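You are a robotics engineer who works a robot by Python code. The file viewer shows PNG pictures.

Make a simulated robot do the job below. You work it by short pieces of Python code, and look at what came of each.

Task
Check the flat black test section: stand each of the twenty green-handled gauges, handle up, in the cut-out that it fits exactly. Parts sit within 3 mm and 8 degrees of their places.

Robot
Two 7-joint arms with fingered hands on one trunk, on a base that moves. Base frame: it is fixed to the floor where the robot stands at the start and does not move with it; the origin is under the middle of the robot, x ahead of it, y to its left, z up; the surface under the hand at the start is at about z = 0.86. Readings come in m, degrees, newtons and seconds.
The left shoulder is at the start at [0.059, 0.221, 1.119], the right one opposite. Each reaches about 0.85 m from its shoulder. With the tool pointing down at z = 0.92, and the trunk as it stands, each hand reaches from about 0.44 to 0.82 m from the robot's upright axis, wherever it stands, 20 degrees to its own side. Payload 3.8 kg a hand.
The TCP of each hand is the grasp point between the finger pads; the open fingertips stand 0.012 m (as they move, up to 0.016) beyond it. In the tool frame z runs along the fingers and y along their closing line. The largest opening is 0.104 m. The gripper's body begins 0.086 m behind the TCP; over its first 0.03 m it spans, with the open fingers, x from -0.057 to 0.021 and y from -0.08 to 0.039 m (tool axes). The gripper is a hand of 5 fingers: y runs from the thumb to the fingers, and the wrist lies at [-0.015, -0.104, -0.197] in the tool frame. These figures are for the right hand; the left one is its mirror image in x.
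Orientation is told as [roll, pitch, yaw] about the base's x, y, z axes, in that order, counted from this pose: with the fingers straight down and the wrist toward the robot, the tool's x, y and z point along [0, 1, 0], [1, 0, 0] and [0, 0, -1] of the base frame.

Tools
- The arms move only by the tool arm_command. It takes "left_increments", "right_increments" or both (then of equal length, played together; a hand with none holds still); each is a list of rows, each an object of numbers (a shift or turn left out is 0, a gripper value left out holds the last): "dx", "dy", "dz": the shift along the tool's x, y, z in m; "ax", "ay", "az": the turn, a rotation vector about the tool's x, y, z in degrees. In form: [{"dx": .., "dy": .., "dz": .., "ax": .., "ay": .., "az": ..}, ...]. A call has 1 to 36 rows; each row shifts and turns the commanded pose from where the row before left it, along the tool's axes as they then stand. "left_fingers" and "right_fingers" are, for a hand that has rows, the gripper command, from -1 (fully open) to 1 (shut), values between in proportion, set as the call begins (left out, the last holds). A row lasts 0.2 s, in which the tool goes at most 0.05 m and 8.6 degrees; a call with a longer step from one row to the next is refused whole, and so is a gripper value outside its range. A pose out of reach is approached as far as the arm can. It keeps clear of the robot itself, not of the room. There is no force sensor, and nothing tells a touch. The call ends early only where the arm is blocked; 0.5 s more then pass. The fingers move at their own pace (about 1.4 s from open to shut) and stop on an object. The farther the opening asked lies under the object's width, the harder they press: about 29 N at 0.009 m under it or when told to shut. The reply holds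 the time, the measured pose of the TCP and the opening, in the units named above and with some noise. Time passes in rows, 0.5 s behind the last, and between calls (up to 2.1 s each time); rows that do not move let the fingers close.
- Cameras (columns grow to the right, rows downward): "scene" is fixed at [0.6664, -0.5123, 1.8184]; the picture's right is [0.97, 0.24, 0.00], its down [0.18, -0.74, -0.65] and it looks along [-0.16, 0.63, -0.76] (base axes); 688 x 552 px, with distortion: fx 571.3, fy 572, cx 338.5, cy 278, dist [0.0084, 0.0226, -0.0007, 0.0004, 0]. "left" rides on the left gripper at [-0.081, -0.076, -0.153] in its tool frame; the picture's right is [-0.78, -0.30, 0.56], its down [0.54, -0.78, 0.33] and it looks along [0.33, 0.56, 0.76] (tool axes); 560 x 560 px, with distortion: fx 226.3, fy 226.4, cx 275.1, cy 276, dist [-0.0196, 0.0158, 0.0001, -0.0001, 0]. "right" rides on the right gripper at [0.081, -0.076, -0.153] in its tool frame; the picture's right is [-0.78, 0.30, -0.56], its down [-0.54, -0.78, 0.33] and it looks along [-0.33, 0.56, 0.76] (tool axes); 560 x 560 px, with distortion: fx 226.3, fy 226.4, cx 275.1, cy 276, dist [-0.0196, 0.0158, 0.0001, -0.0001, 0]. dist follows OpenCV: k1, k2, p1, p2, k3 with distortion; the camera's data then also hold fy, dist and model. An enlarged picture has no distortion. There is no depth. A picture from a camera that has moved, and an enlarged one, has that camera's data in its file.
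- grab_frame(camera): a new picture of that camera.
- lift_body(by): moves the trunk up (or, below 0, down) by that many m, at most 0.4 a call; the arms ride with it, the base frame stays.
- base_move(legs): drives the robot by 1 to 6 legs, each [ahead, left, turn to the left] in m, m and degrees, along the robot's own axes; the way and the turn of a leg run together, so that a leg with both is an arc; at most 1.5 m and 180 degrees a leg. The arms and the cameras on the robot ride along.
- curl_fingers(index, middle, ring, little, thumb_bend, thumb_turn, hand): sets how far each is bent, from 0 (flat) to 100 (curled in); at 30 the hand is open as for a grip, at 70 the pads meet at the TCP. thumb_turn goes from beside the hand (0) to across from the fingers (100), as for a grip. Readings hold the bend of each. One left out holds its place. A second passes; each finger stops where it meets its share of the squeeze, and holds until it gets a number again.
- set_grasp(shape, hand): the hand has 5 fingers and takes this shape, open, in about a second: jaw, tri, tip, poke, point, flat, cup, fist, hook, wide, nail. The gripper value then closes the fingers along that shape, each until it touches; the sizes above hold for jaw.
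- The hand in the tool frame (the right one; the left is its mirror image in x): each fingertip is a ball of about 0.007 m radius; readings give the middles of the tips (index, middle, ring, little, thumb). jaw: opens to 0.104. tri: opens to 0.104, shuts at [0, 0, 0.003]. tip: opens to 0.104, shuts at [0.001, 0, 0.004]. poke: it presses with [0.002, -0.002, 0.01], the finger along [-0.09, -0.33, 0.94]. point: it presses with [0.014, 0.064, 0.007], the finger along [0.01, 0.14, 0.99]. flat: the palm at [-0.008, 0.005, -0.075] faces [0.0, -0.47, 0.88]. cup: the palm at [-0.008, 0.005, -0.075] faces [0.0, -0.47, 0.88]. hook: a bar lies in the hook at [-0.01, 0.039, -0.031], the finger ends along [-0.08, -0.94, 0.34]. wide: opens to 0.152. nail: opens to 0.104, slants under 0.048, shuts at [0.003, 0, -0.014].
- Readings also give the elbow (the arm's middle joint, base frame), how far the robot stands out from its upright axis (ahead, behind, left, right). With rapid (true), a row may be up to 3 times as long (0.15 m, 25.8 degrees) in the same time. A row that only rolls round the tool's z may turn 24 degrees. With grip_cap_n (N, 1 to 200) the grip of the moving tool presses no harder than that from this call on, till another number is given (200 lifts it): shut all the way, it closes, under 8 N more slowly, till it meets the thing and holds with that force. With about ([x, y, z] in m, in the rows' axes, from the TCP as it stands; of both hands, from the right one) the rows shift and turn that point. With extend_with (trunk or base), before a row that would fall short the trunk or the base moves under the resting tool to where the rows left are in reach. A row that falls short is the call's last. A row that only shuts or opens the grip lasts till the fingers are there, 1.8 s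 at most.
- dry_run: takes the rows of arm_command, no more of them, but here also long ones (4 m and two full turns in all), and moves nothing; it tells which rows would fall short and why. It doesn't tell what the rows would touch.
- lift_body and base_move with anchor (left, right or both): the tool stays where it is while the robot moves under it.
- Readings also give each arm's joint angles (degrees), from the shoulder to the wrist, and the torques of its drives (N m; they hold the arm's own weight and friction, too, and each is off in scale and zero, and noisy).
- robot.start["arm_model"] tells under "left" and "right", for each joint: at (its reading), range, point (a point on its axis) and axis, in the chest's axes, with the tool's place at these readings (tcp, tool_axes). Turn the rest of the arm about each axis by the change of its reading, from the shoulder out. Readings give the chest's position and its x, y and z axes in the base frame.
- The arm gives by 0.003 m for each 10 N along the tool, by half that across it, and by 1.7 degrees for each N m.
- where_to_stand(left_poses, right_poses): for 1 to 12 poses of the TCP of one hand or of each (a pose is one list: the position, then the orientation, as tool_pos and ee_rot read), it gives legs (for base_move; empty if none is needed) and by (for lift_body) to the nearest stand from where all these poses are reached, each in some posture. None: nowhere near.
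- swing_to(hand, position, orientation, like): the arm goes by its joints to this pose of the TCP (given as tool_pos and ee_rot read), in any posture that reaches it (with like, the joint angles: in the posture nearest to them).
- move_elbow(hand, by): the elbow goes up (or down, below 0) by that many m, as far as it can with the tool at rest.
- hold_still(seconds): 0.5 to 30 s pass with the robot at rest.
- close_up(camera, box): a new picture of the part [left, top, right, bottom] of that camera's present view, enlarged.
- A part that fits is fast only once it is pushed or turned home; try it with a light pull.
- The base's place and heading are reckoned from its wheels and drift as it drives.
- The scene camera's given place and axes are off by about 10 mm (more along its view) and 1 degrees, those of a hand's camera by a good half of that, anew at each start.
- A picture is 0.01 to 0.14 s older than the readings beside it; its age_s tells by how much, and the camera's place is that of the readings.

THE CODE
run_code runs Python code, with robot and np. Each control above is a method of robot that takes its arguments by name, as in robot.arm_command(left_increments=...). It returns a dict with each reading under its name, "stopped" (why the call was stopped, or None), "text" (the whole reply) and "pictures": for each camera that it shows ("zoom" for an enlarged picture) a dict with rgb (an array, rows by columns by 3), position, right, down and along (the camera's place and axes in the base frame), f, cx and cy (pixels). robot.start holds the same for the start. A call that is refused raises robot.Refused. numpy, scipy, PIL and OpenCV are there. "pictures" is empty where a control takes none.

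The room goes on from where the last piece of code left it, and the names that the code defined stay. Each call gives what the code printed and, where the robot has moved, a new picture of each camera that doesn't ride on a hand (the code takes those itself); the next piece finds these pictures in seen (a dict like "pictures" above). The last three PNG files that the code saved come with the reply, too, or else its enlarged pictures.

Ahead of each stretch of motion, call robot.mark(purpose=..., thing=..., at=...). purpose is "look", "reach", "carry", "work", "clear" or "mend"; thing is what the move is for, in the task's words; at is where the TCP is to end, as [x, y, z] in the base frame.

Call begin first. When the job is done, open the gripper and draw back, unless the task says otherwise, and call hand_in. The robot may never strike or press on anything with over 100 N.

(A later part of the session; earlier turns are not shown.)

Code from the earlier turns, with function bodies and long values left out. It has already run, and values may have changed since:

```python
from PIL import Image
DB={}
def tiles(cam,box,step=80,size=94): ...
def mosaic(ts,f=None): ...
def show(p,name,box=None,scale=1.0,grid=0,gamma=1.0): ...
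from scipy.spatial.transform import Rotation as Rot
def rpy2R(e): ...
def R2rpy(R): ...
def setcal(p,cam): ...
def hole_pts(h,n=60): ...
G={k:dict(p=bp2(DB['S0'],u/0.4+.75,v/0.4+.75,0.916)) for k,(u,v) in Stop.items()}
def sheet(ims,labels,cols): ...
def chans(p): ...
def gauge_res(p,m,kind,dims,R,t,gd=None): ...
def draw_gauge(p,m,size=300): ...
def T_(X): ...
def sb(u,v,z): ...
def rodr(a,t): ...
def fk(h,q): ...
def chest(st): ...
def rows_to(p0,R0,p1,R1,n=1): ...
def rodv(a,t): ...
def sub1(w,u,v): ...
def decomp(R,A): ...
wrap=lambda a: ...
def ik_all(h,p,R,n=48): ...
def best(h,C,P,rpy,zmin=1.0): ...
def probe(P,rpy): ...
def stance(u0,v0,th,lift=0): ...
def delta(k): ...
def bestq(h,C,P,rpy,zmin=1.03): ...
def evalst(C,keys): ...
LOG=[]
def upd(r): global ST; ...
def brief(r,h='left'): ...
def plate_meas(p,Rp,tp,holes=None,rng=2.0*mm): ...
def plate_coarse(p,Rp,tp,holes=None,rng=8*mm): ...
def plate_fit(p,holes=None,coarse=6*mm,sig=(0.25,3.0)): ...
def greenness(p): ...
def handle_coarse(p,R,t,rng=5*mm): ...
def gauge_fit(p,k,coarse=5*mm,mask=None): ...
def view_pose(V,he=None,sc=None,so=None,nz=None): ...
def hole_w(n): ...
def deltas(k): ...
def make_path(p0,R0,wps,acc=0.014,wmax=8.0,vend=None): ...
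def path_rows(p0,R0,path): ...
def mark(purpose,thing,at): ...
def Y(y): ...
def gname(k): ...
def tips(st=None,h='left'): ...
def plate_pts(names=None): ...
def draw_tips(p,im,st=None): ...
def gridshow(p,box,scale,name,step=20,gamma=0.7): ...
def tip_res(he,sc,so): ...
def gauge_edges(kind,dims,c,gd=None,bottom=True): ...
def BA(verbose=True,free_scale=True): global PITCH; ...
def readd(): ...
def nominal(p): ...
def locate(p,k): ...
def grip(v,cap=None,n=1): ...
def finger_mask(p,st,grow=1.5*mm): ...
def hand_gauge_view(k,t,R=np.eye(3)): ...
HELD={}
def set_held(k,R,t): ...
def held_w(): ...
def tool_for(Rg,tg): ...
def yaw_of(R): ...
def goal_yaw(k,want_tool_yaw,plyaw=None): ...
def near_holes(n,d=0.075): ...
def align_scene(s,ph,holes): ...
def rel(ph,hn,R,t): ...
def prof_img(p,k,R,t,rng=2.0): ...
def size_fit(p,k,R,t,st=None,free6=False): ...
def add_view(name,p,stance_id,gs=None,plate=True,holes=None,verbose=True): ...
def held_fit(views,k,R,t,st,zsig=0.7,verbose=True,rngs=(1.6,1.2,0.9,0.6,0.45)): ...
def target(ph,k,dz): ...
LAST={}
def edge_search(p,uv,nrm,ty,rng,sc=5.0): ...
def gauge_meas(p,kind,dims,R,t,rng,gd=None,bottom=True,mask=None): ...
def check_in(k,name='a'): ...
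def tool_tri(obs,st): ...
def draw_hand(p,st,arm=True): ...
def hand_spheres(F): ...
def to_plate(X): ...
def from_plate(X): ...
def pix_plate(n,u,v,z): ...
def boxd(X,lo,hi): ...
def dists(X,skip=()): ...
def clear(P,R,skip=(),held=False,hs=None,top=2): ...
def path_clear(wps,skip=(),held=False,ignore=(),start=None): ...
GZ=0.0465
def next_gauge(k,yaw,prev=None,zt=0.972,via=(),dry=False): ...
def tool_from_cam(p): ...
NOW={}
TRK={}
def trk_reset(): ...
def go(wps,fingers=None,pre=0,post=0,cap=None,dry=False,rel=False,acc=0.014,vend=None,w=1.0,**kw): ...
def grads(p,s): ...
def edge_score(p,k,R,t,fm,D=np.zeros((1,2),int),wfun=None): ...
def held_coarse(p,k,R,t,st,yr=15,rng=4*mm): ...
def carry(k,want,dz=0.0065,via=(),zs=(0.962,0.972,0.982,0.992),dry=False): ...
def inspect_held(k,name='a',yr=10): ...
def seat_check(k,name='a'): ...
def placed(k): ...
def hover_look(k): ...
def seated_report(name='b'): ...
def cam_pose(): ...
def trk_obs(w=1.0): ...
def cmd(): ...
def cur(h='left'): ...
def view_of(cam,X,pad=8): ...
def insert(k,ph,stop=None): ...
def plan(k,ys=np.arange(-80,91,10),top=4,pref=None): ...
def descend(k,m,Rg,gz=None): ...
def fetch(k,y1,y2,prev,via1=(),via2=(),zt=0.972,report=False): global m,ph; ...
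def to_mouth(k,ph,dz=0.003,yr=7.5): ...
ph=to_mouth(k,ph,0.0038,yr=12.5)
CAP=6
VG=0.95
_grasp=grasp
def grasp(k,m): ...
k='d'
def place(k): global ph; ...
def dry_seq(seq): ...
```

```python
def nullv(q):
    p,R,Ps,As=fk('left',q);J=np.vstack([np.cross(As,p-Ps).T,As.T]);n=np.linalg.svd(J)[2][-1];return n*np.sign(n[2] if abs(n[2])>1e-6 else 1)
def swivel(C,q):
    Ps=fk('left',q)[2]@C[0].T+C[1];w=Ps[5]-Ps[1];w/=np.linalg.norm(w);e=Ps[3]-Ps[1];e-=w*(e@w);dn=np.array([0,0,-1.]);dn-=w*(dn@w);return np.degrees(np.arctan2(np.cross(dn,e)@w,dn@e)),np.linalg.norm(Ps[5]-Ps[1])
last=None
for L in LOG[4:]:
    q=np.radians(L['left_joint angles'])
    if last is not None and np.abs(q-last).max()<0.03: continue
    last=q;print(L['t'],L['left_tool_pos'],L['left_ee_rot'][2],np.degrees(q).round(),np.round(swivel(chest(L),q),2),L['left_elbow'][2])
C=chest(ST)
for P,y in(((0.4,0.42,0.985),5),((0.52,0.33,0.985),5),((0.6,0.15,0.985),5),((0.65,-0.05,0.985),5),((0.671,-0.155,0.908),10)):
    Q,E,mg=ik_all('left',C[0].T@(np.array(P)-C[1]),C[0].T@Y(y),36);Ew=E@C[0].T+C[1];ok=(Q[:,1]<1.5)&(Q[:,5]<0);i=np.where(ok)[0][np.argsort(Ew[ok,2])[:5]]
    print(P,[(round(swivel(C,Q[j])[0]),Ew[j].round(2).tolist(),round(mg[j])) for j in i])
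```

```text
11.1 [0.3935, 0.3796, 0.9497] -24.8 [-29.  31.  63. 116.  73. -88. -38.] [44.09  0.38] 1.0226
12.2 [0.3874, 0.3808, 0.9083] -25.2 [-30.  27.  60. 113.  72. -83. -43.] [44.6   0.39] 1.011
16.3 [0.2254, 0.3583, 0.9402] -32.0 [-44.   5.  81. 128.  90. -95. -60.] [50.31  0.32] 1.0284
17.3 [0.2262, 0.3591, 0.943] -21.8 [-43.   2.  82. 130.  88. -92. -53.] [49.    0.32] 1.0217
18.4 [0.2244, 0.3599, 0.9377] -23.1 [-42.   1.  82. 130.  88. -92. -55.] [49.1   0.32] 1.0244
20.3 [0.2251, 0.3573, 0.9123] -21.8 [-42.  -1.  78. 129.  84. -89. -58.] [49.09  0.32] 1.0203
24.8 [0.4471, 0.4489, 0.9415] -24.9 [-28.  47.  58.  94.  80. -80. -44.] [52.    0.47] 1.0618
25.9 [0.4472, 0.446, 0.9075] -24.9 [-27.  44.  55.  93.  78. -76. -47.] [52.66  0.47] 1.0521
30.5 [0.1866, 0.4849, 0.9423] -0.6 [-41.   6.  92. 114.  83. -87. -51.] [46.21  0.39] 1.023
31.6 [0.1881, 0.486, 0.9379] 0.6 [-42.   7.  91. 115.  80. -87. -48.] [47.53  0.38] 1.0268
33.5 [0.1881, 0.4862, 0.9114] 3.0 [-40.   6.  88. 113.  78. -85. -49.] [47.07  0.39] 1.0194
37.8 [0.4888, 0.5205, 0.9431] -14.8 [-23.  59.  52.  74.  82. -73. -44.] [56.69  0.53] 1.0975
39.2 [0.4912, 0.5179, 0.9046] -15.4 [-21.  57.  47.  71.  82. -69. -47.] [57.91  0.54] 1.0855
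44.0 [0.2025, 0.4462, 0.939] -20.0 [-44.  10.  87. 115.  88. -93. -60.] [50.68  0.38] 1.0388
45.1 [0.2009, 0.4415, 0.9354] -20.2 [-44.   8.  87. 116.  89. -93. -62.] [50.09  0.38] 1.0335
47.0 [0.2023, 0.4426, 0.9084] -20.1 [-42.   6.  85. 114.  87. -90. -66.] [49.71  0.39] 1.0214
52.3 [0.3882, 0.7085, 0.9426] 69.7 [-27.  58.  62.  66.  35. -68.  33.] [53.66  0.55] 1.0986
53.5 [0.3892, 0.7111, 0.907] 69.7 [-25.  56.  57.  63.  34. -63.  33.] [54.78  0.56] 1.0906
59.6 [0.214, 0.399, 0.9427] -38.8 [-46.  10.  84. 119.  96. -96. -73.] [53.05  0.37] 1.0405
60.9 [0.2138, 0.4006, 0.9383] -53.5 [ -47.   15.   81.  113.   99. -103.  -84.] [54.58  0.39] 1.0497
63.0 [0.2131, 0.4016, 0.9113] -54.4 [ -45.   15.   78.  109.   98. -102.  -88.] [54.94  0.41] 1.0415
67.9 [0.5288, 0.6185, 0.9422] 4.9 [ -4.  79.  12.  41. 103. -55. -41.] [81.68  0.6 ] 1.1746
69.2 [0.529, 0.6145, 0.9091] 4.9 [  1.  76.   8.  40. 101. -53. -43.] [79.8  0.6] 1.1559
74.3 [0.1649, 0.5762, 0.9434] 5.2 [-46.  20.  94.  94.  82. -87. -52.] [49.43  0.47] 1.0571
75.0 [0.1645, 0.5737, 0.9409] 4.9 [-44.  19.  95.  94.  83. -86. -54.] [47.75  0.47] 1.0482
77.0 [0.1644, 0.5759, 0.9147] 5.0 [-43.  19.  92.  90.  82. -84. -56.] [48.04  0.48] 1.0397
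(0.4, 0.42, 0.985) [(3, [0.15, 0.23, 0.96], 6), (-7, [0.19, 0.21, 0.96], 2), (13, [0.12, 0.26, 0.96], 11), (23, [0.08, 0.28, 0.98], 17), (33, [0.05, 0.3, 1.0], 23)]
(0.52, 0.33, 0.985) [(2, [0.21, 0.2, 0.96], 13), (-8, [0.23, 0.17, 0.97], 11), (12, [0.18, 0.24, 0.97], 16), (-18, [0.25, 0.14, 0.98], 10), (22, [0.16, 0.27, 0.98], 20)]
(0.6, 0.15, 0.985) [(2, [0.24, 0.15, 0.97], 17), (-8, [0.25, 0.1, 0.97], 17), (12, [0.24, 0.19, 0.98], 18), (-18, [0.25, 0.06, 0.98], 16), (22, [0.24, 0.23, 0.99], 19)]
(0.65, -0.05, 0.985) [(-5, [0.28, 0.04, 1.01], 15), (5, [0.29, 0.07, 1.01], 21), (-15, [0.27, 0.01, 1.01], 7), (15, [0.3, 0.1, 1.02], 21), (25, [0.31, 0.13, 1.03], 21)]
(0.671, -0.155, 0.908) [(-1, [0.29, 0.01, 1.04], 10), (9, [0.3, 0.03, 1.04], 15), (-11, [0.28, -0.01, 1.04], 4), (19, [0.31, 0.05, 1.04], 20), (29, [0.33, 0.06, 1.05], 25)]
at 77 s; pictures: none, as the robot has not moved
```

```python
def grasp(k,m):
    tl=_grasp(k,m,VG,CAP)
    # the thumb closes in a little on the way: expect about 2.3 degrees of lean toward the fingers
    gp=HELD['t']+HELD['R']@[0,0,0.044];a=HELD['R'][:,2].copy();b=a.copy();b[1]=max(a[1],np.radians(2.3));b/=np.linalg.norm(b)
    HELD['R']=Rot.from_rotvec(np.cross(a,b)).as_matrix()@HELD['R'];gp[1]+=(b[1]-a[1])*0.012;gp[2]+=0.0005;HELD['t']=gp-HELD['R']@[0,0,0.044];return tl
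k='s';V=np.array([0.56,0.32,0.985]);fetch(k,10,-13,'d',via1=[(V,Y(5),0.22,0.048)],via2=[(V,Y(0),0.22,0.048)],report=True)
```

```text
clearance [('plate', 11.7), ('s', 19.0), ('t', 32.6)] at grasp [('t', 13.8), ('table', 36.1)]
t 78.5 stopped None [0.1655, 0.5765, 0.9126] [-1.5, -2.1, 5.0] w 0.0247 q [-42.9, 18.7, 92.0, 90.4, 82.0, -84.5, -56.4] elb [-0.0653, 0.2856, 1.0397] ch [0.0138, -0.0819, 1.2284]
  tips [[-0.0086, 0.018, 0.0029], [0.0085, 0.0194, 0.0035], [0.0006, -0.0204, 0.003]] [62.0, 61.0, 96.0, 98.0, 61.0, 100.0]
27 rows; err mm [ 0.1  0.7 -1.7] deg [-0.02 -0.13 -0.03] | cmd-meas before [-0.6 -0.4  0.1]
t 84.5 stopped None [0.6669, -0.1563, 0.9391] [0.0, -0.1, 10.0] w 0.0253 q [59.8, 7.5, -48.2, 67.4, 10.8, -86.0, 60.2] elb [0.3508, 0.0847, 1.0805] ch [0.014, -0.0819, 1.2285]
s seen at [ 0.6682 -0.1553  0.8611] map diff [-0.5  2.1  0. ] yaw -51.1 map -50.8 frac 0.88 rms 0.33 in tool [ 1.6  1.4 32.3]
seated depths {'b:C6': (-23.4, 0.9), 'd:C2': (-23.2, 0.83), 'g:C5': (-23.5, 0.88), 'j:C4': (-23.2, 0.76), 'k:C7': (-23.6, 0.87)}
4 rows; err mm [ 0.5 -0.4 -0.6] deg [-0.03 -0.1  -0.07] | cmd-meas before [-0.  -0.6  1.2]
t 85.6 stopped None [0.6669, -0.1562, 0.9077] [0.0, -0.1, 9.9] w 0.0253 q [57.5, 7.1, -49.0, 64.9, 9.3, -82.1, 61.2] elb [0.3465, 0.0842, 1.0672] ch [0.0141, -0.082, 1.2285]
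s seen at [ 0.6674 -0.1551  0.8611] map diff [-1.3  2.3  0. ] yaw -51.2 map -50.8 frac 0.87 rms 0.35 in tool [ 1.   0.6 -0.1]
t 86.9 stopped None [0.6668, -0.1561, 0.9082] [-0.1, -0.1, 10.0] w 0.0071 q [57.5, 7.2, -48.9, 65.0, 9.4, -82.2, 61.2] elb [0.3458, 0.087, 1.0682] ch [0.014, -0.082, 1.2285]
  tips [[-0.0073, 0.0101, 0.0022], [0.008, 0.009, 0.0042], [0.0007, -0.0108, 0.0035]] [68.0, 68.0, 95.0, 96.0, 67.0, 100.0]
coarse top 0.92 [1.1 0.2] score 0.777 yaw 2.5 tilt [0.8 0.2]
held s dx [-0.29 -0.16 -0.79 -0.1   0.13 -0.38] sd [0.18 0.16 0.3  0.17 0.22 0.35] n [(83, 96)] med 0.4
in tool: bottom [ 0.8  0.9 47. ] grip pt [1.  1.6 3. ] axis deg [0.3 0.8]
moved by [ 0.3 -0.1 -0.4] yaw 1.7
tool at hole [0.1497 0.6197 0.9434] [  0.3  -2.3 -14.5] seated clearance [('plate', 11.1), ('d', 13.9), ('table', 41.1)]
height 0.972 clearance [('plate', 4.9), ('d', 10.6), ('t', 13.0)]
30 rows; err mm [-1.   1.6  0.2] deg [ 0.14 -0.13  0.02] | cmd-meas before [-0.4  0.1  0.3]
t 93.3 stopped None [0.1486, 0.6225, 0.9446] [0.5, -2.4, -14.5] w 0.0074 q [-46.9, 33.8, 97.2, 67.9, 87.5, -97.5, -80.2] elb [-0.0352, 0.3443, 1.0829] ch [0.0139, -0.0809, 1.2286]
[[-0.0073, 0.0101, 0.0022], [0.0093, 0.0087, 0.0032], [0.0003, -0.01, 0.0031]] [69.0, 69.0, 100.0, 100.0, 68.0, 100.0]
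plate [ 0.02  0.06 -0.04  1.13 -0.48  0.08] 198 0.12 ['A2', 'A3', 'B2', 'B3', 'C1', 'C2', 'C3']
scene shift [ 0.9   0.12 -0.35]
coarse top 0.97 [ 1.4 -0. ] score 0.875 yaw 5.0 tilt [0.7 0.8]
held s dx [ 0.51 -0.1   2.75 -0.43 -0.32  0.36] sd [0.18 0.21 0.43 0.27 0.14 0.36] n [(74, 75)] med 0.2
  rel: bottom mm [-1.91  1.31  6.84] tilt deg [0.54 0.33] yaw 7.81
held s dx [ 0.09 -0.3   0.04 -0.63 -0.33  0.84] sd [0.16 0.14 0.38 0.07 0.06 0.08] n [(66, 67), (65, 74)] med 0.55
  rel: bottom mm [-2.31  1.05  7.68] tilt deg [0.25 0.24] yaw 7.86
in tool: bottom [-0.3  0.3 46.3] grip pt [0.2 2.3 2.3] axis deg [0.7 2.6]
slip in hand mm [-1.1  0.2 -1.2] deg [ 0.4 -0.1 -7.8]
at 93 s; pictures: scene, c.png, b.png, a.png
```

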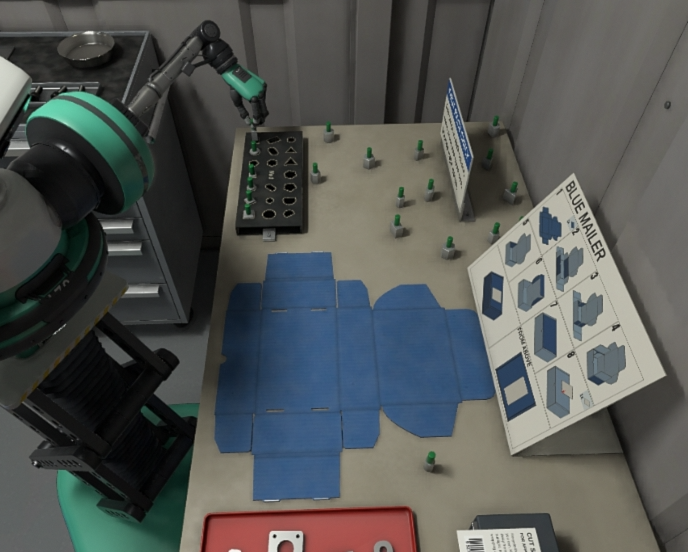

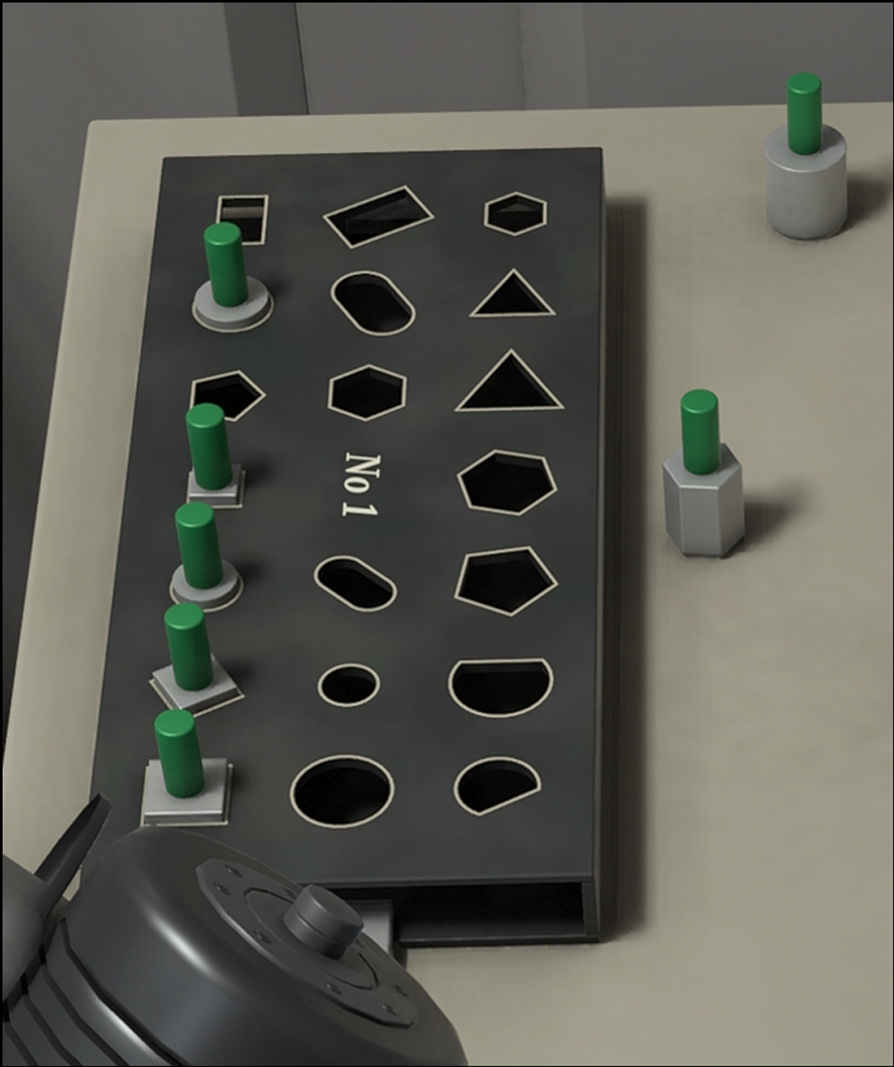

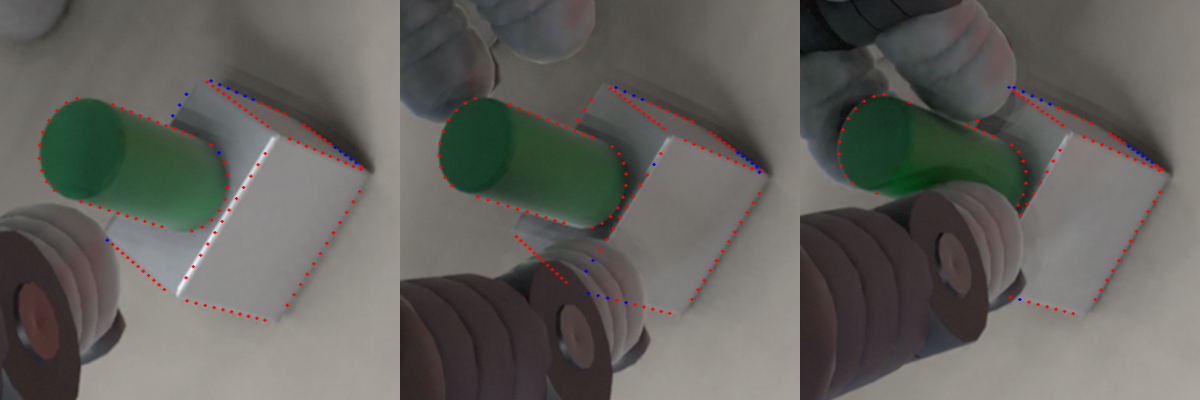

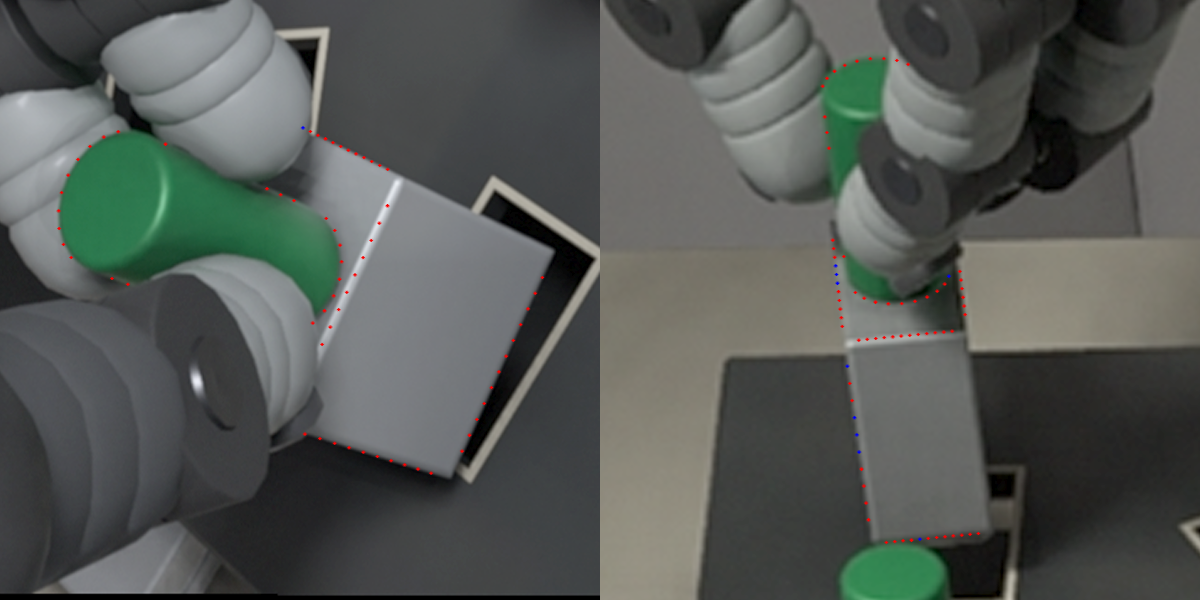

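```python
DB['U1']=setcal(mosaic(tiles('left',[300,130,560,560])),'left');show(DB['U1'],'c',scale=0.45,gamma=0.6);print(to_plate(DB['U1']['t']))
z=place(k)
```

```text
[-0.1701  0.1119  0.2009]
3 rows; err mm [ 0.3 -0.1 -0.3] deg [-0.12  0.27  0.09] | cmd-meas before [ 0.9 -1.4 -0.2]
t 94.3 stopped None [0.1505, 0.6213, 0.9388] [0.6, -2.4, -22.3] w 0.0074 q [-47.4, 37.1, 95.8, 62.9, 88.6, -100.7, -87.7] elb [-0.0222, 0.3566, 1.0932] ch [0.0139, -0.0809, 1.2286]
[[-0.0073, 0.0101, 0.0022], [0.0093, 0.0087, 0.0032], [0.0003, -0.01, 0.0031]] [69.0, 69.0, 100.0, 100.0, 68.0, 100.0]
plate [ 0.02 -0.04 -0.07  0.27 -0.37 -0.1 ] 202 0.12 ['A1', 'A2', 'A3', 'B2', 'B3', 'C1', 'C2', 'C3']
scene shift [ 0.29 -0.16 -0.36]
coarse top 0.98 [0. 0.] score 0.871 yaw -2.5 tilt [0.6 0.6]
held s dx [ 0.52  0.03  2.53  0.81  0.33 -0.97] sd [0.18 0.22 0.44 0.3  0.11 0.38] n [(70, 72)] med 0.26
  rel: bottom mm [ 1.37 -0.16  2.03] tilt deg [0.68 0.17] yaw 0.16
held s dx [ 0.06 -0.21 -0.13 -0.66 -0.23  0.83] sd [0.15 0.14 0.28 0.07 0.06 0.07] n [(71, 73), (74, 92)] med 0.66
  rel: bottom mm [ 0.88 -0.34  2.86] tilt deg [0.47 0.11] yaw 0.03
in tool: bottom [-0.3  0.2 46.4] grip pt [0.3 2.4 2.5] axis deg [0.8 2.8]
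slip in hand mm [ 0.  -0.   0.1] deg [ 0.2 -0.   0.1]
8 rows; err mm [ 0.5 -0.8  1.1] deg [-0.   -0.08 -0.37] | cmd-meas before [ 0.6 -1.1  0.2]
t 96.2 stopped None [0.1506, 0.6195, 0.9128] [0.8, -2.9, -22.8] w 0.0075 q [-45.4, 36.4, 93.4, 60.7, 87.7, -98.9, -91.3] elb [-0.0195, 0.3519, 1.083] ch [0.0139, -0.0809, 1.2286]
[[-0.0073, 0.0101, 0.0022], [0.0092, 0.0089, 0.0032], [0.0003, -0.01, 0.0031]] [69.0, 70.0, 100.0, 100.0, 68.0, 100.0]
depth by handle top: -23.7 mm (seat -24.0) score 0.47 | by arm -24.4 plate seen
at 96 s; pictures: scene, c.png, b.png, a.png
```

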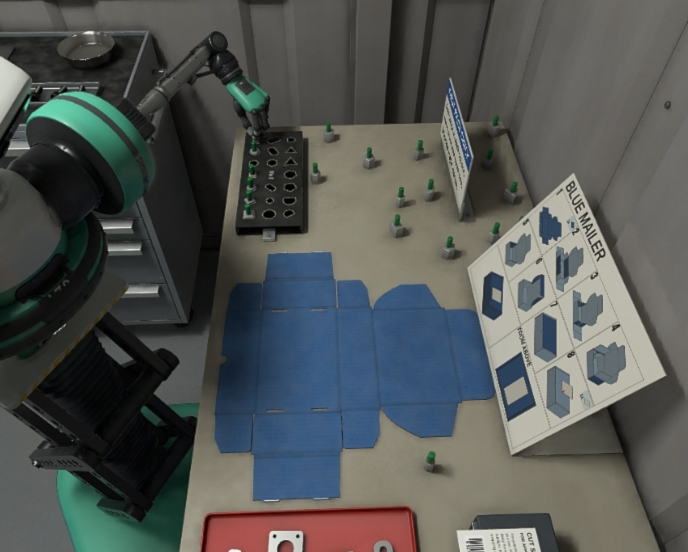

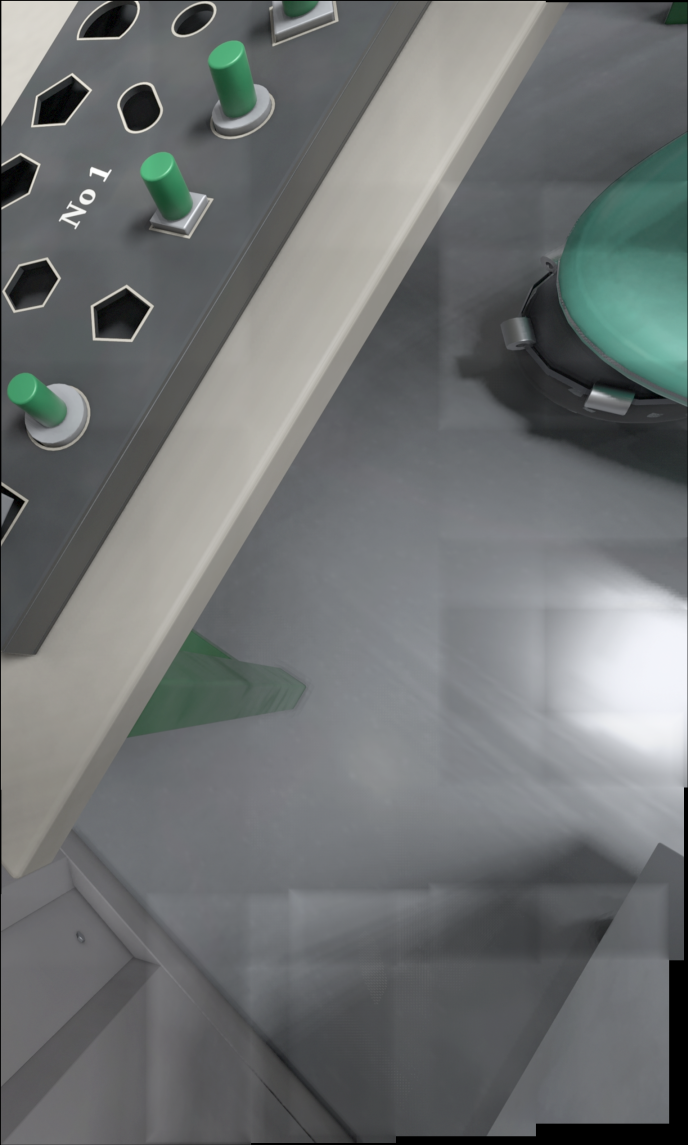

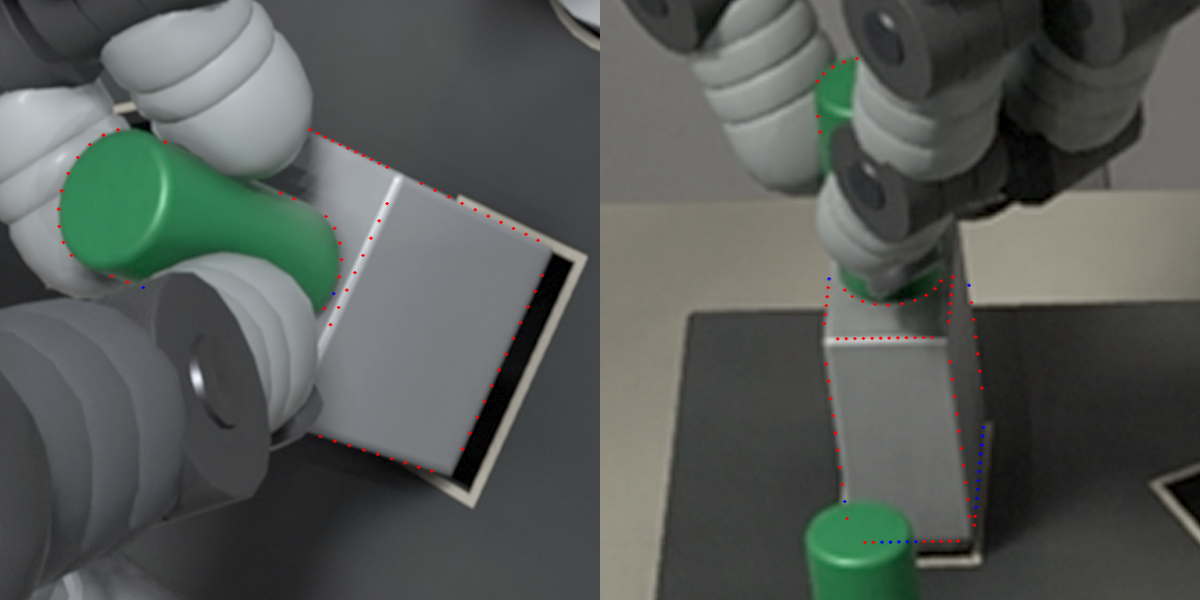

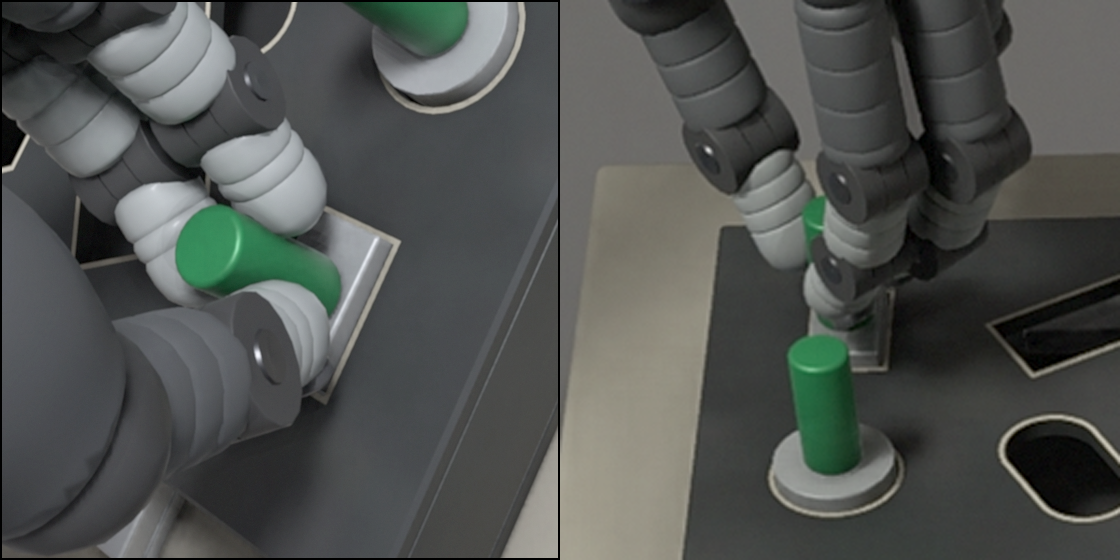

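```python
placed('s');k='a';o=plan(k,top=2)
if o: fetch(k,*o[0],'s')
```

```text
a B7 score 63 (10, -30, 40, 18, ('table', 36.1), ('k', 16.7)) every row is in reach
a B7 score 60 (10, -20, 40, 14, ('table', 36.1), ('k', 13.7)) every row is in reach
clearance [('plate', 9.8), ('d', 9.9), ('a', 19.0)] at grasp [('table', 36.1), ('plate', 39.1)]
t 97.7 stopped None [0.1505, 0.6193, 0.9123] [0.8, -2.9, -22.8] w 0.0227 q [-45.4, 36.4, 93.4, 60.7, 87.7, -98.9, -91.3] elb [-0.0195, 0.3519, 1.083] ch [0.0139, -0.081, 1.2286]
  tips [[-0.0074, 0.018, 0.0037], [0.0091, 0.0186, 0.0034], [0.0004, -0.0198, 0.0031]] [61.0, 61.0, 96.0, 97.0, 61.0, 100.0]
11 rows; err mm [-0.1  1.  -1.1] deg [-0.    0.05 -0.13] | cmd-meas before [ 0.2 -0.1 -0.6]
t 100.4 stopped None [0.3251, 0.7069, 0.9397] [0.0, 0.1, 9.8] w 0.0232 q [-36.3, 60.0, 78.4, 44.4, 80.2, -72.9, -55.7] elb [0.0872, 0.4031, 1.1275] ch [0.0142, -0.0813, 1.227]
a seen at [0.3257 0.7044 0.8611] map diff [-0.2 -1.1  0. ] yaw 0.0 map 0.0 frac 0.95 rms 0.45 in tool [-2.   1.4 32.9]
4 rows; err mm [-0.8  0.1 -0.1] deg [-0.02  0.04 -0.1 ] | cmd-meas before [ 0.2 -0.8  0.9]
t 101.6 stopped None [0.3234, 0.7036, 0.9078] [0.0, 0.1, 9.8] w 0.0232 q [-32.6, 58.6, 74.1, 42.2, 80.4, -70.1, -58.4] elb [0.0879, 0.3972, 1.1152] ch [0.0142, -0.0813, 1.227]
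a seen at [0.3256 0.705  0.8611] map diff [-0.2 -0.5  0. ] yaw 0.0 map 0.0 frac 0.89 rms 0.62 in tool [0.7 2.6 0.3]
t 103.3 stopped None [0.3235, 0.7037, 0.9078] [0.0, 0.0, 9.8] w 0.0076 q [-32.6, 58.6, 74.1, 42.3, 80.4, -70.0, -58.4] elb [0.0879, 0.3972, 1.1152] ch [0.0142, -0.0813, 1.227]
  tips [[-0.0089, 0.0079, 0.0043], [0.0079, 0.0093, 0.0034], [-0.0004, -0.011, 0.0017]] [70.0, 69.0, 99.0, 100.0, 67.0, 100.0]
coarse top 0.96 [-0.5  0.8] score 0.673 yaw 0 tilt [0.3 0.8]
held a dx [ 1.3  -0.45  0.   -0.4  -0.73  0.31] sd [0.18 0.16 0.01 0.17 0.22 0.4 ] n [(69, 71)] med 0.68
in tool: bottom [ 1.1  1.8 46.5] grip pt [0.7 1.6 2.5] axis deg [-0.5 -0.3]
moved by [-0.8  0.3  0.3] yaw -0.0
tool at hole [0.2701 0.3675 0.9429] [ -0.5  -2.3 -30. ] seated clearance [('plate', 10.6), ('k', 15.4), ('b', 16.9)]
height 0.962 clearance [('plate', 4.9), ('k', 16.2), ('f', 18.9)]
15 rows; err mm [-0.2  0.8 -0. ] deg [-0.04  0.01 -0.18] | cmd-meas before [ 0.7 -0.1  0.1]
t 106.5 stopped None [0.2698, 0.3698, 0.9432] [-0.5, -2.3, -30.2] w 0.0067 q [-45.7, 13.4, 75.9, 125.9, 88.7, -88.0, -54.1] elb [-0.0823, 0.2625, 1.0433] ch [0.0129, -0.0818, 1.228]
[[-0.0089, 0.0079, 0.0043], [0.0092, 0.0103, 0.0041], [-0.0005, -0.0095, 0.0025]] [70.0, 68.0, 100.0, 100.0, 67.0, 100.0]
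plate [-0.01 -0.01  0.07 -0.09  0.36  0.44] 147 0.19 ['A5', 'A6', 'B5', 'B6', 'B7', 'C5', 'C6']
scene shift [0.06 0.5  0.45]
coarse top 0.98 [ 0.6 -0.1] score 0.823 yaw 0 tilt [ 1.7 -0.2]
held a dx [ 0.08 -1.29 -0.   -0.83  0.15  0.73] sd [0.13 0.22 0.01 0.31 0.09 0.43] n [(70, 74)] med 0.62
  rel: bottom mm [-1.17  0.56  6.74] tilt deg [ 0.46 -0.26] yaw 0.0
held a dx [ 0.01  0.15 -0.    0.14 -0.01 -0.17] sd [0.12 0.15 0.01 0.08 0.06 0.08] n [(70, 74), (62, 64)] med 0.59
  rel: bottom mm [-1.15  0.56  6.57] tilt deg [ 0.61 -0.27] yaw -0.0
in tool: bottom [ 0.9 -0.4 46.4] grip pt [0.5 1.8 2.4] axis deg [-0.4  3. ]
slip in hand mm [-0.2 -0.8 -0.6] deg [ 0.7 -0.  -0. ]
at 107 s; pictures: scene, b.png, a.png
```

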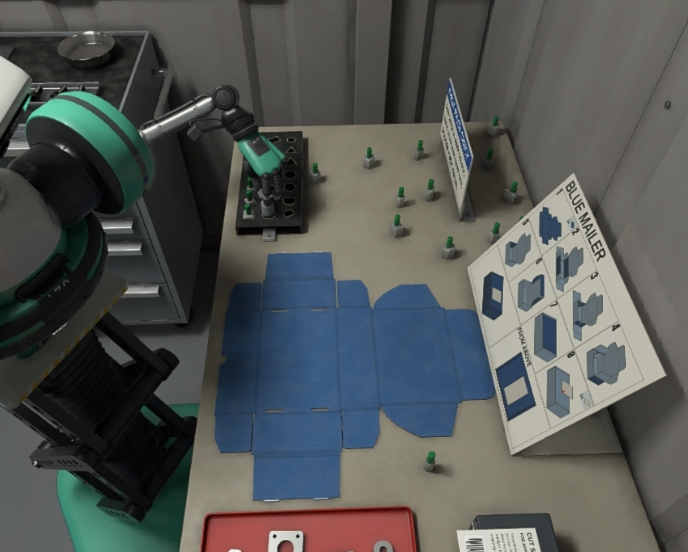

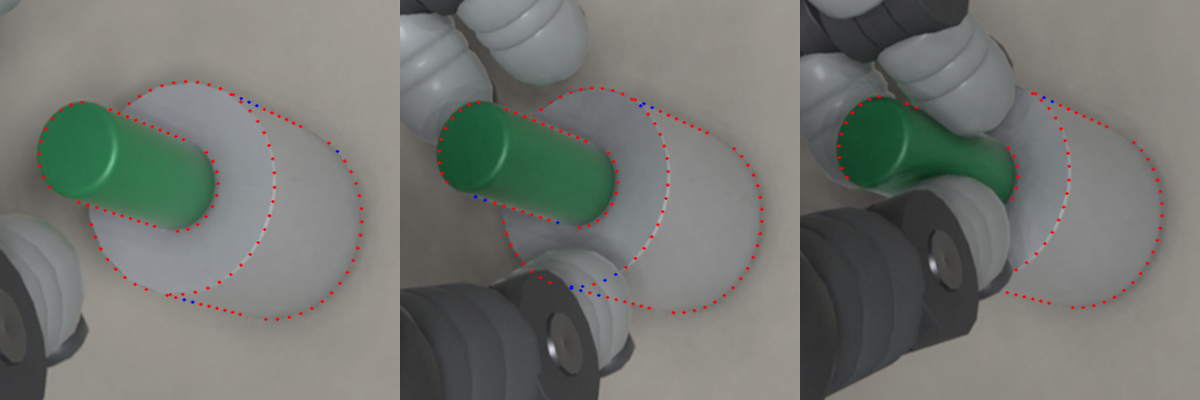

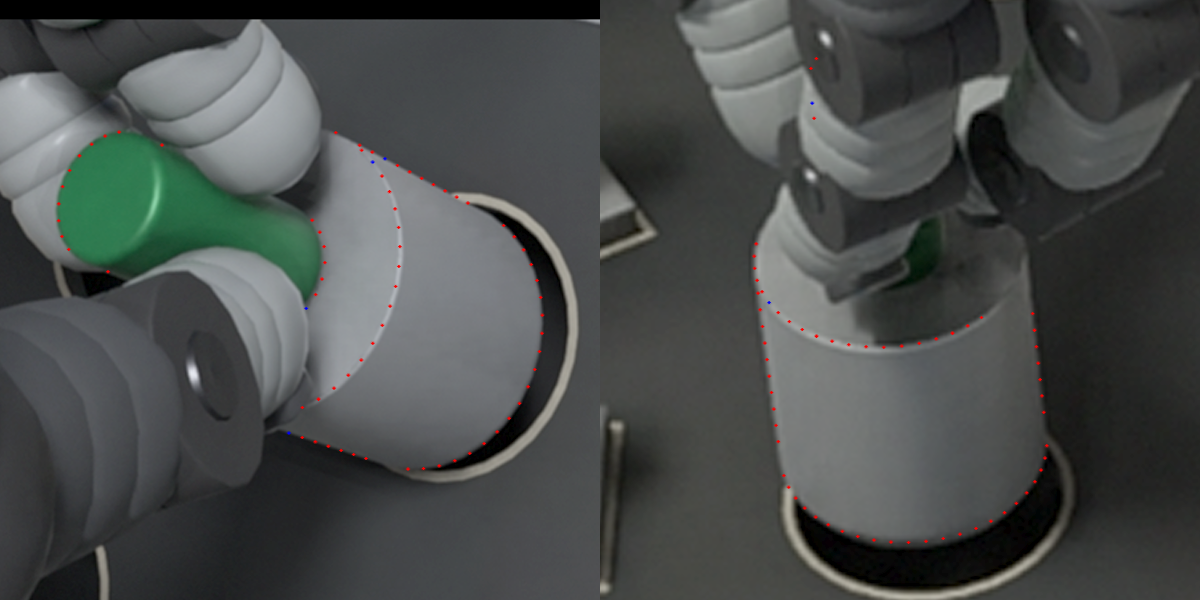

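```python
z=place(k)
```

```text
2 rows; err mm [ 0.7 -0.3 -0.1] deg [-0.08  0.    0.04] | cmd-meas before [ 0.1 -0.7  0. ]
t 107.3 stopped None [0.2717, 0.3672, 0.9388] [-0.5, -2.9, -30.1] w 0.0067 q [-45.3, 13.0, 75.5, 125.4, 88.8, -87.6, -54.8] elb [-0.0796, 0.2639, 1.0383] ch [0.013, -0.0817, 1.228]
[[-0.0089, 0.0079, 0.0043], [0.0075, 0.0104, 0.0029], [-0.0005, -0.0095, 0.0025]] [70.0, 68.0, 100.0, 100.0, 67.0, 100.0]
plate [ 0.08 -0.01  0.11 -0.3  -0.04 -0.09] 148 0.18 ['A5', 'A6', 'B5', 'B6', 'B7', 'C5', 'C6']
scene shift [ 0.04 -0.07 -0.08]
coarse top 0.98 [0.2 0.3] score 0.797 yaw 0 tilt [0.4 0.3]
held a dx [ 0.54 -0.94  0.   -0.49 -0.29  0.29] sd [0.13 0.23 0.01 0.34 0.08 0.44] n [(69, 73)] med 0.46
  rel: bottom mm [0.93 0.25 3.9 ] tilt deg [-0.57 -0.16] yaw -0.0
held a dx [ 0.    0.15 -0.    0.21  0.01 -0.27] sd [0.12 0.15 0.01 0.08 0.06 0.09] n [(69, 73), (58, 63)] med 0.6
  rel: bottom mm [1.03 0.27 3.62] tilt deg [-0.42 -0.16] yaw -0.0
in tool: bottom [ 1.2 -0.4 46.3] grip pt [0.4 1.7 2.4] axis deg [-0.9  2.7]
slip in hand mm [ 0.3  0.1 -0. ] deg [-0.2  0.5  0. ]
8 rows; err mm [ 0.2 -0.3  1.5] deg [ 0.13 -0.12 -0.04] | cmd-meas before [-0.4 -0.3  0.2]
t 109.2 stopped None [0.2719, 0.3673, 0.913] [-0.7, -2.8, -30.2] w 0.0067 q [-44.8, 11.6, 71.8, 123.5, 86.0, -85.5, -57.6] elb [-0.0843, 0.2535, 1.0336] ch [0.0128, -0.0818, 1.228]
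[[-0.0093, 0.0073, 0.0044], [0.0075, 0.0104, 0.0029], [-0.0005, -0.0095, 0.0025]] [70.0, 69.0, 100.0, 100.0, 67.0, 100.0]
depth by handle top: -23.7 mm (seat -24.0) score 0.79 | by arm -24.4 plate seen
at 109 s; pictures: scene, b.png, a.png
```

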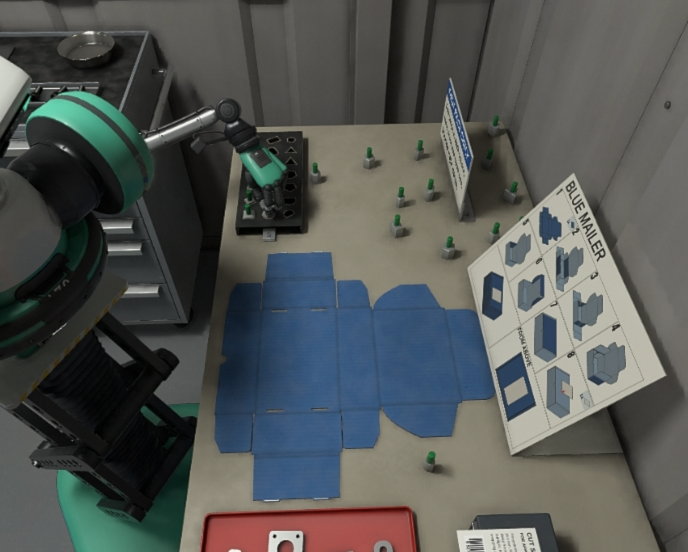

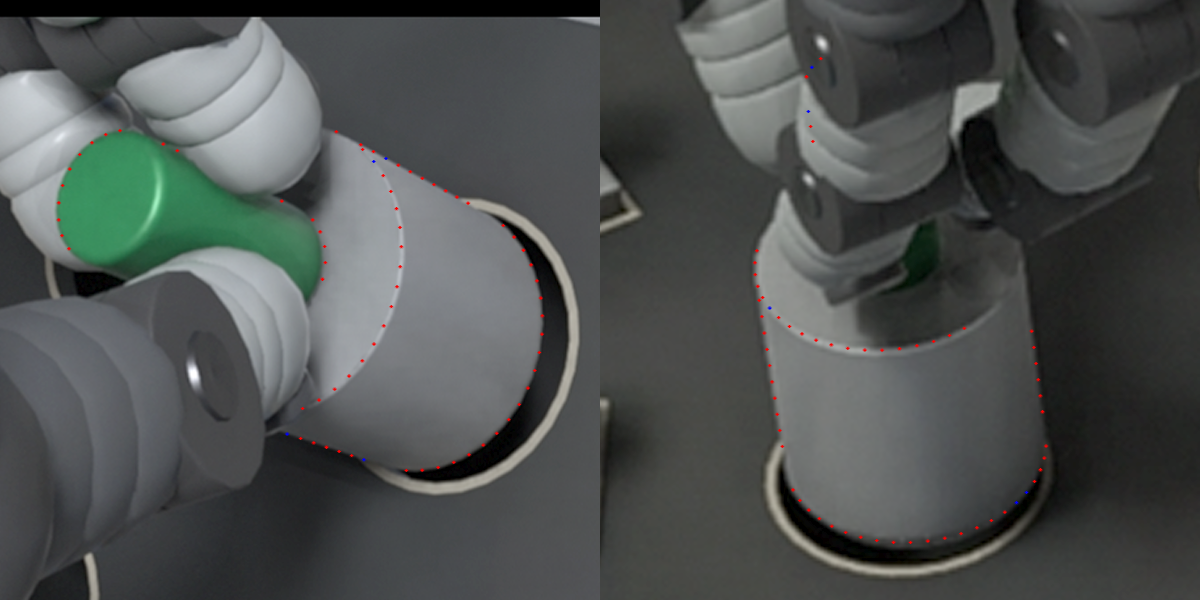

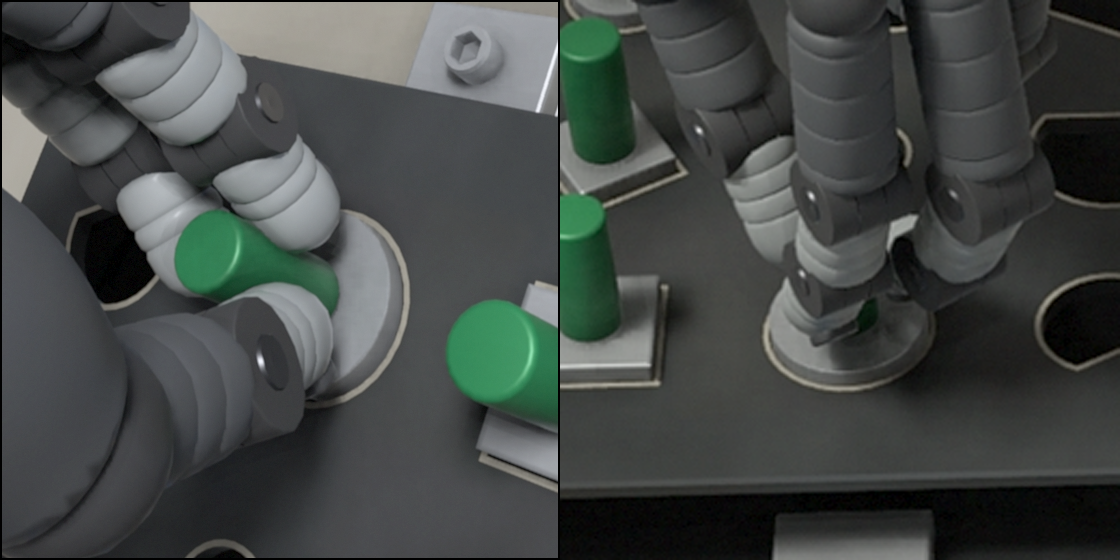

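```python
placed('a');k='t';V=np.array([0.53,0.27,0.98]);Pg=G[k]['p']+[0,0,GZ];hp=hole_w('B6')
t_=dry_seq([(cmd()[0]+[0,0,0.06],cmd()[1],1),(V,Y(-22),6),(Pg+[0,0,0.06],Y(-15),6),(Pg,Y(-15),1),(Pg+[0,0,0.06],Y(-15),1),(V,Y(-18),6),(hp+[0,0,0.09],Y(-22),8),(hp+[0,0,0.022],rpy2R([0,-3,-22]),2)]);print(t_)
if 'every row' in t_: fetch(k,-15,-22,'a',via1=[(V,Y(-22),0.2,0.048)],via2=[(V,Y(-18),0.2,0.048)])
```

```text
every row is in reach
clearance [('plate', 10.1), ('k', 15.4), ('b', 17.3)] at grasp [('table', 36.1), ('sign2', 117.8)]
t 110.7 stopped None [0.2719, 0.3673, 0.9128] [-0.7, -2.8, -30.2] w 0.0254 q [-44.8, 11.6, 71.8, 123.5, 86.0, -85.5, -57.7] elb [-0.0843, 0.2535, 1.0336] ch [0.0128, -0.0819, 1.228]
  tips [[-0.0089, 0.0182, 0.0038], [0.0076, 0.0193, 0.0047], [0.0002, -0.0193, 0.0018]] [61.0, 61.0, 96.0, 97.0, 60.0, 100.0]
22 rows; err mm [-11.3   4.   -3.6] deg [-0.07 -0.13 -0.19] | cmd-meas before [-0.3  0.1 -1.2]
t 115.7 stopped None [0.7157, -0.123, 0.943] [0.0, -0.1, -15.2] w 0.0255 q [61.1, 13.3, -42.5, 61.2, 26.3, -69.0, 27.0] elb [0.3559, 0.1209, 1.0864] ch [0.013, -0.082, 1.2281]
Traceback (most recent call last):
  File "code76", line 4, in <module>
    if 'every row' in t_: fetch(k,-15,-22,'a',via1=[(V,Y(-22),0.2,0.048)],via2=[(V,Y(-18),0.2,0.048)])
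                          ~~~~~^^^^^^^^^^^^^^^^^^^^^^^^^^^^^^^^^^^^^^^^^^^^^^^^^^^^^^^^^^^^^^^^^^^^^^^
  File "code65", line 17, in fetch
    m=hover_look(k)
  File "code60", line 4, in hover_look
    p=view_of('left',[G[k]['p'],G[k]['p']+[0,0,0.055]]);m=locate(p,k);LAST['hov']=draw_gauge(m['view'],m,400);return m
                                                          ~~~~~~^^^^^
  File "code37", line 5, in locate
    q=nominal(p);m=gauge_fit(q,k);pt,R=cur();print(k,'seen at',m['t'],'map diff',((m['t']-G[k]['p'])/mm).round(1),'yaw',round(np.degrees(m['yaw']),1),'map',round(np.degrees(G[k]['yaw']),1),'frac %.2f rms %.2f'%(m['frac'],m['rms']),'in tool',((m['t']+[0,0,GZ]-pt)@R/mm).round(1));m['view']=q;return m
                                                               ~^^^^^
TypeError: 'NoneType' object is not subscriptable
at 116 s; pictures: scene, 685_zoom.png
```

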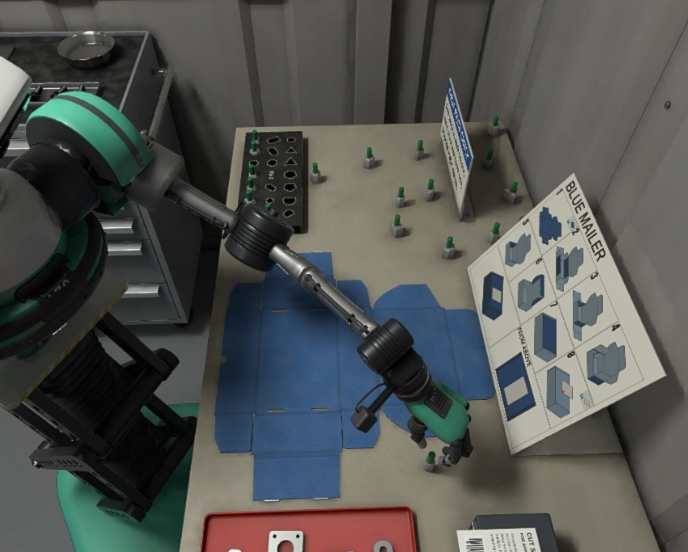

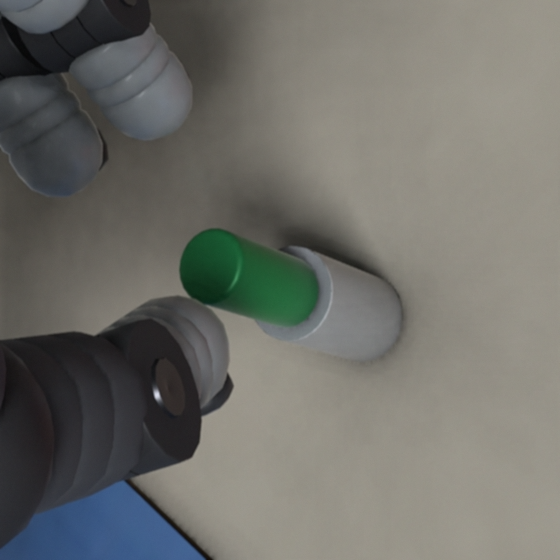

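```python
print(cam_pose()[0],R2rpy(cam_pose()[1]),cmd()[0],ST['left_tool_pos'],G['t']['p'])
q=robot.grab_frame(camera='left')['pictures']['left'];print(tool_from_cam(q)[0],q['age_s'],NOW['id'],len(LOG))
for a,b,c,d,w in TRK['obs'][-8:]: print(a,c,w)
```

```text
[ 0.715  -0.1234  0.9418] [ -0.0482  -0.2056 -15.2671] [ 0.6871 -0.1106  0.9314] [0.7157, -0.123, 0.943] [ 0.7171 -0.1226  0.8611]
[ 0.715  -0.1234  0.9418] 0.049 55 55
[-0.1469 -0.1268 -0.0026] [0.2699 0.3677 0.9425] 1.0
[-0.1469 -0.1268 -0.0026] [0.2698 0.3698 0.9432] 1.0
[-0.1469 -0.1261  0.001 ] [0.2714 0.3685 0.9393] 1.0
[-0.1469 -0.1261  0.001 ] [0.2717 0.3672 0.9388] 1.0
[-0.1474 -0.1265  0.0296] [0.2702 0.3672 0.913 ] 0.3
[-0.1474 -0.1265  0.0296] [0.2719 0.3673 0.913 ] 0.3
[-0.4045  0.4679  0.0021] [ 0.715  -0.1234  0.9418] 1.0
[-0.4045  0.4679  0.0021] [ 0.7157 -0.123   0.943 ] 1.0
at 116 s; pictures: none, as the robot has not moved
```

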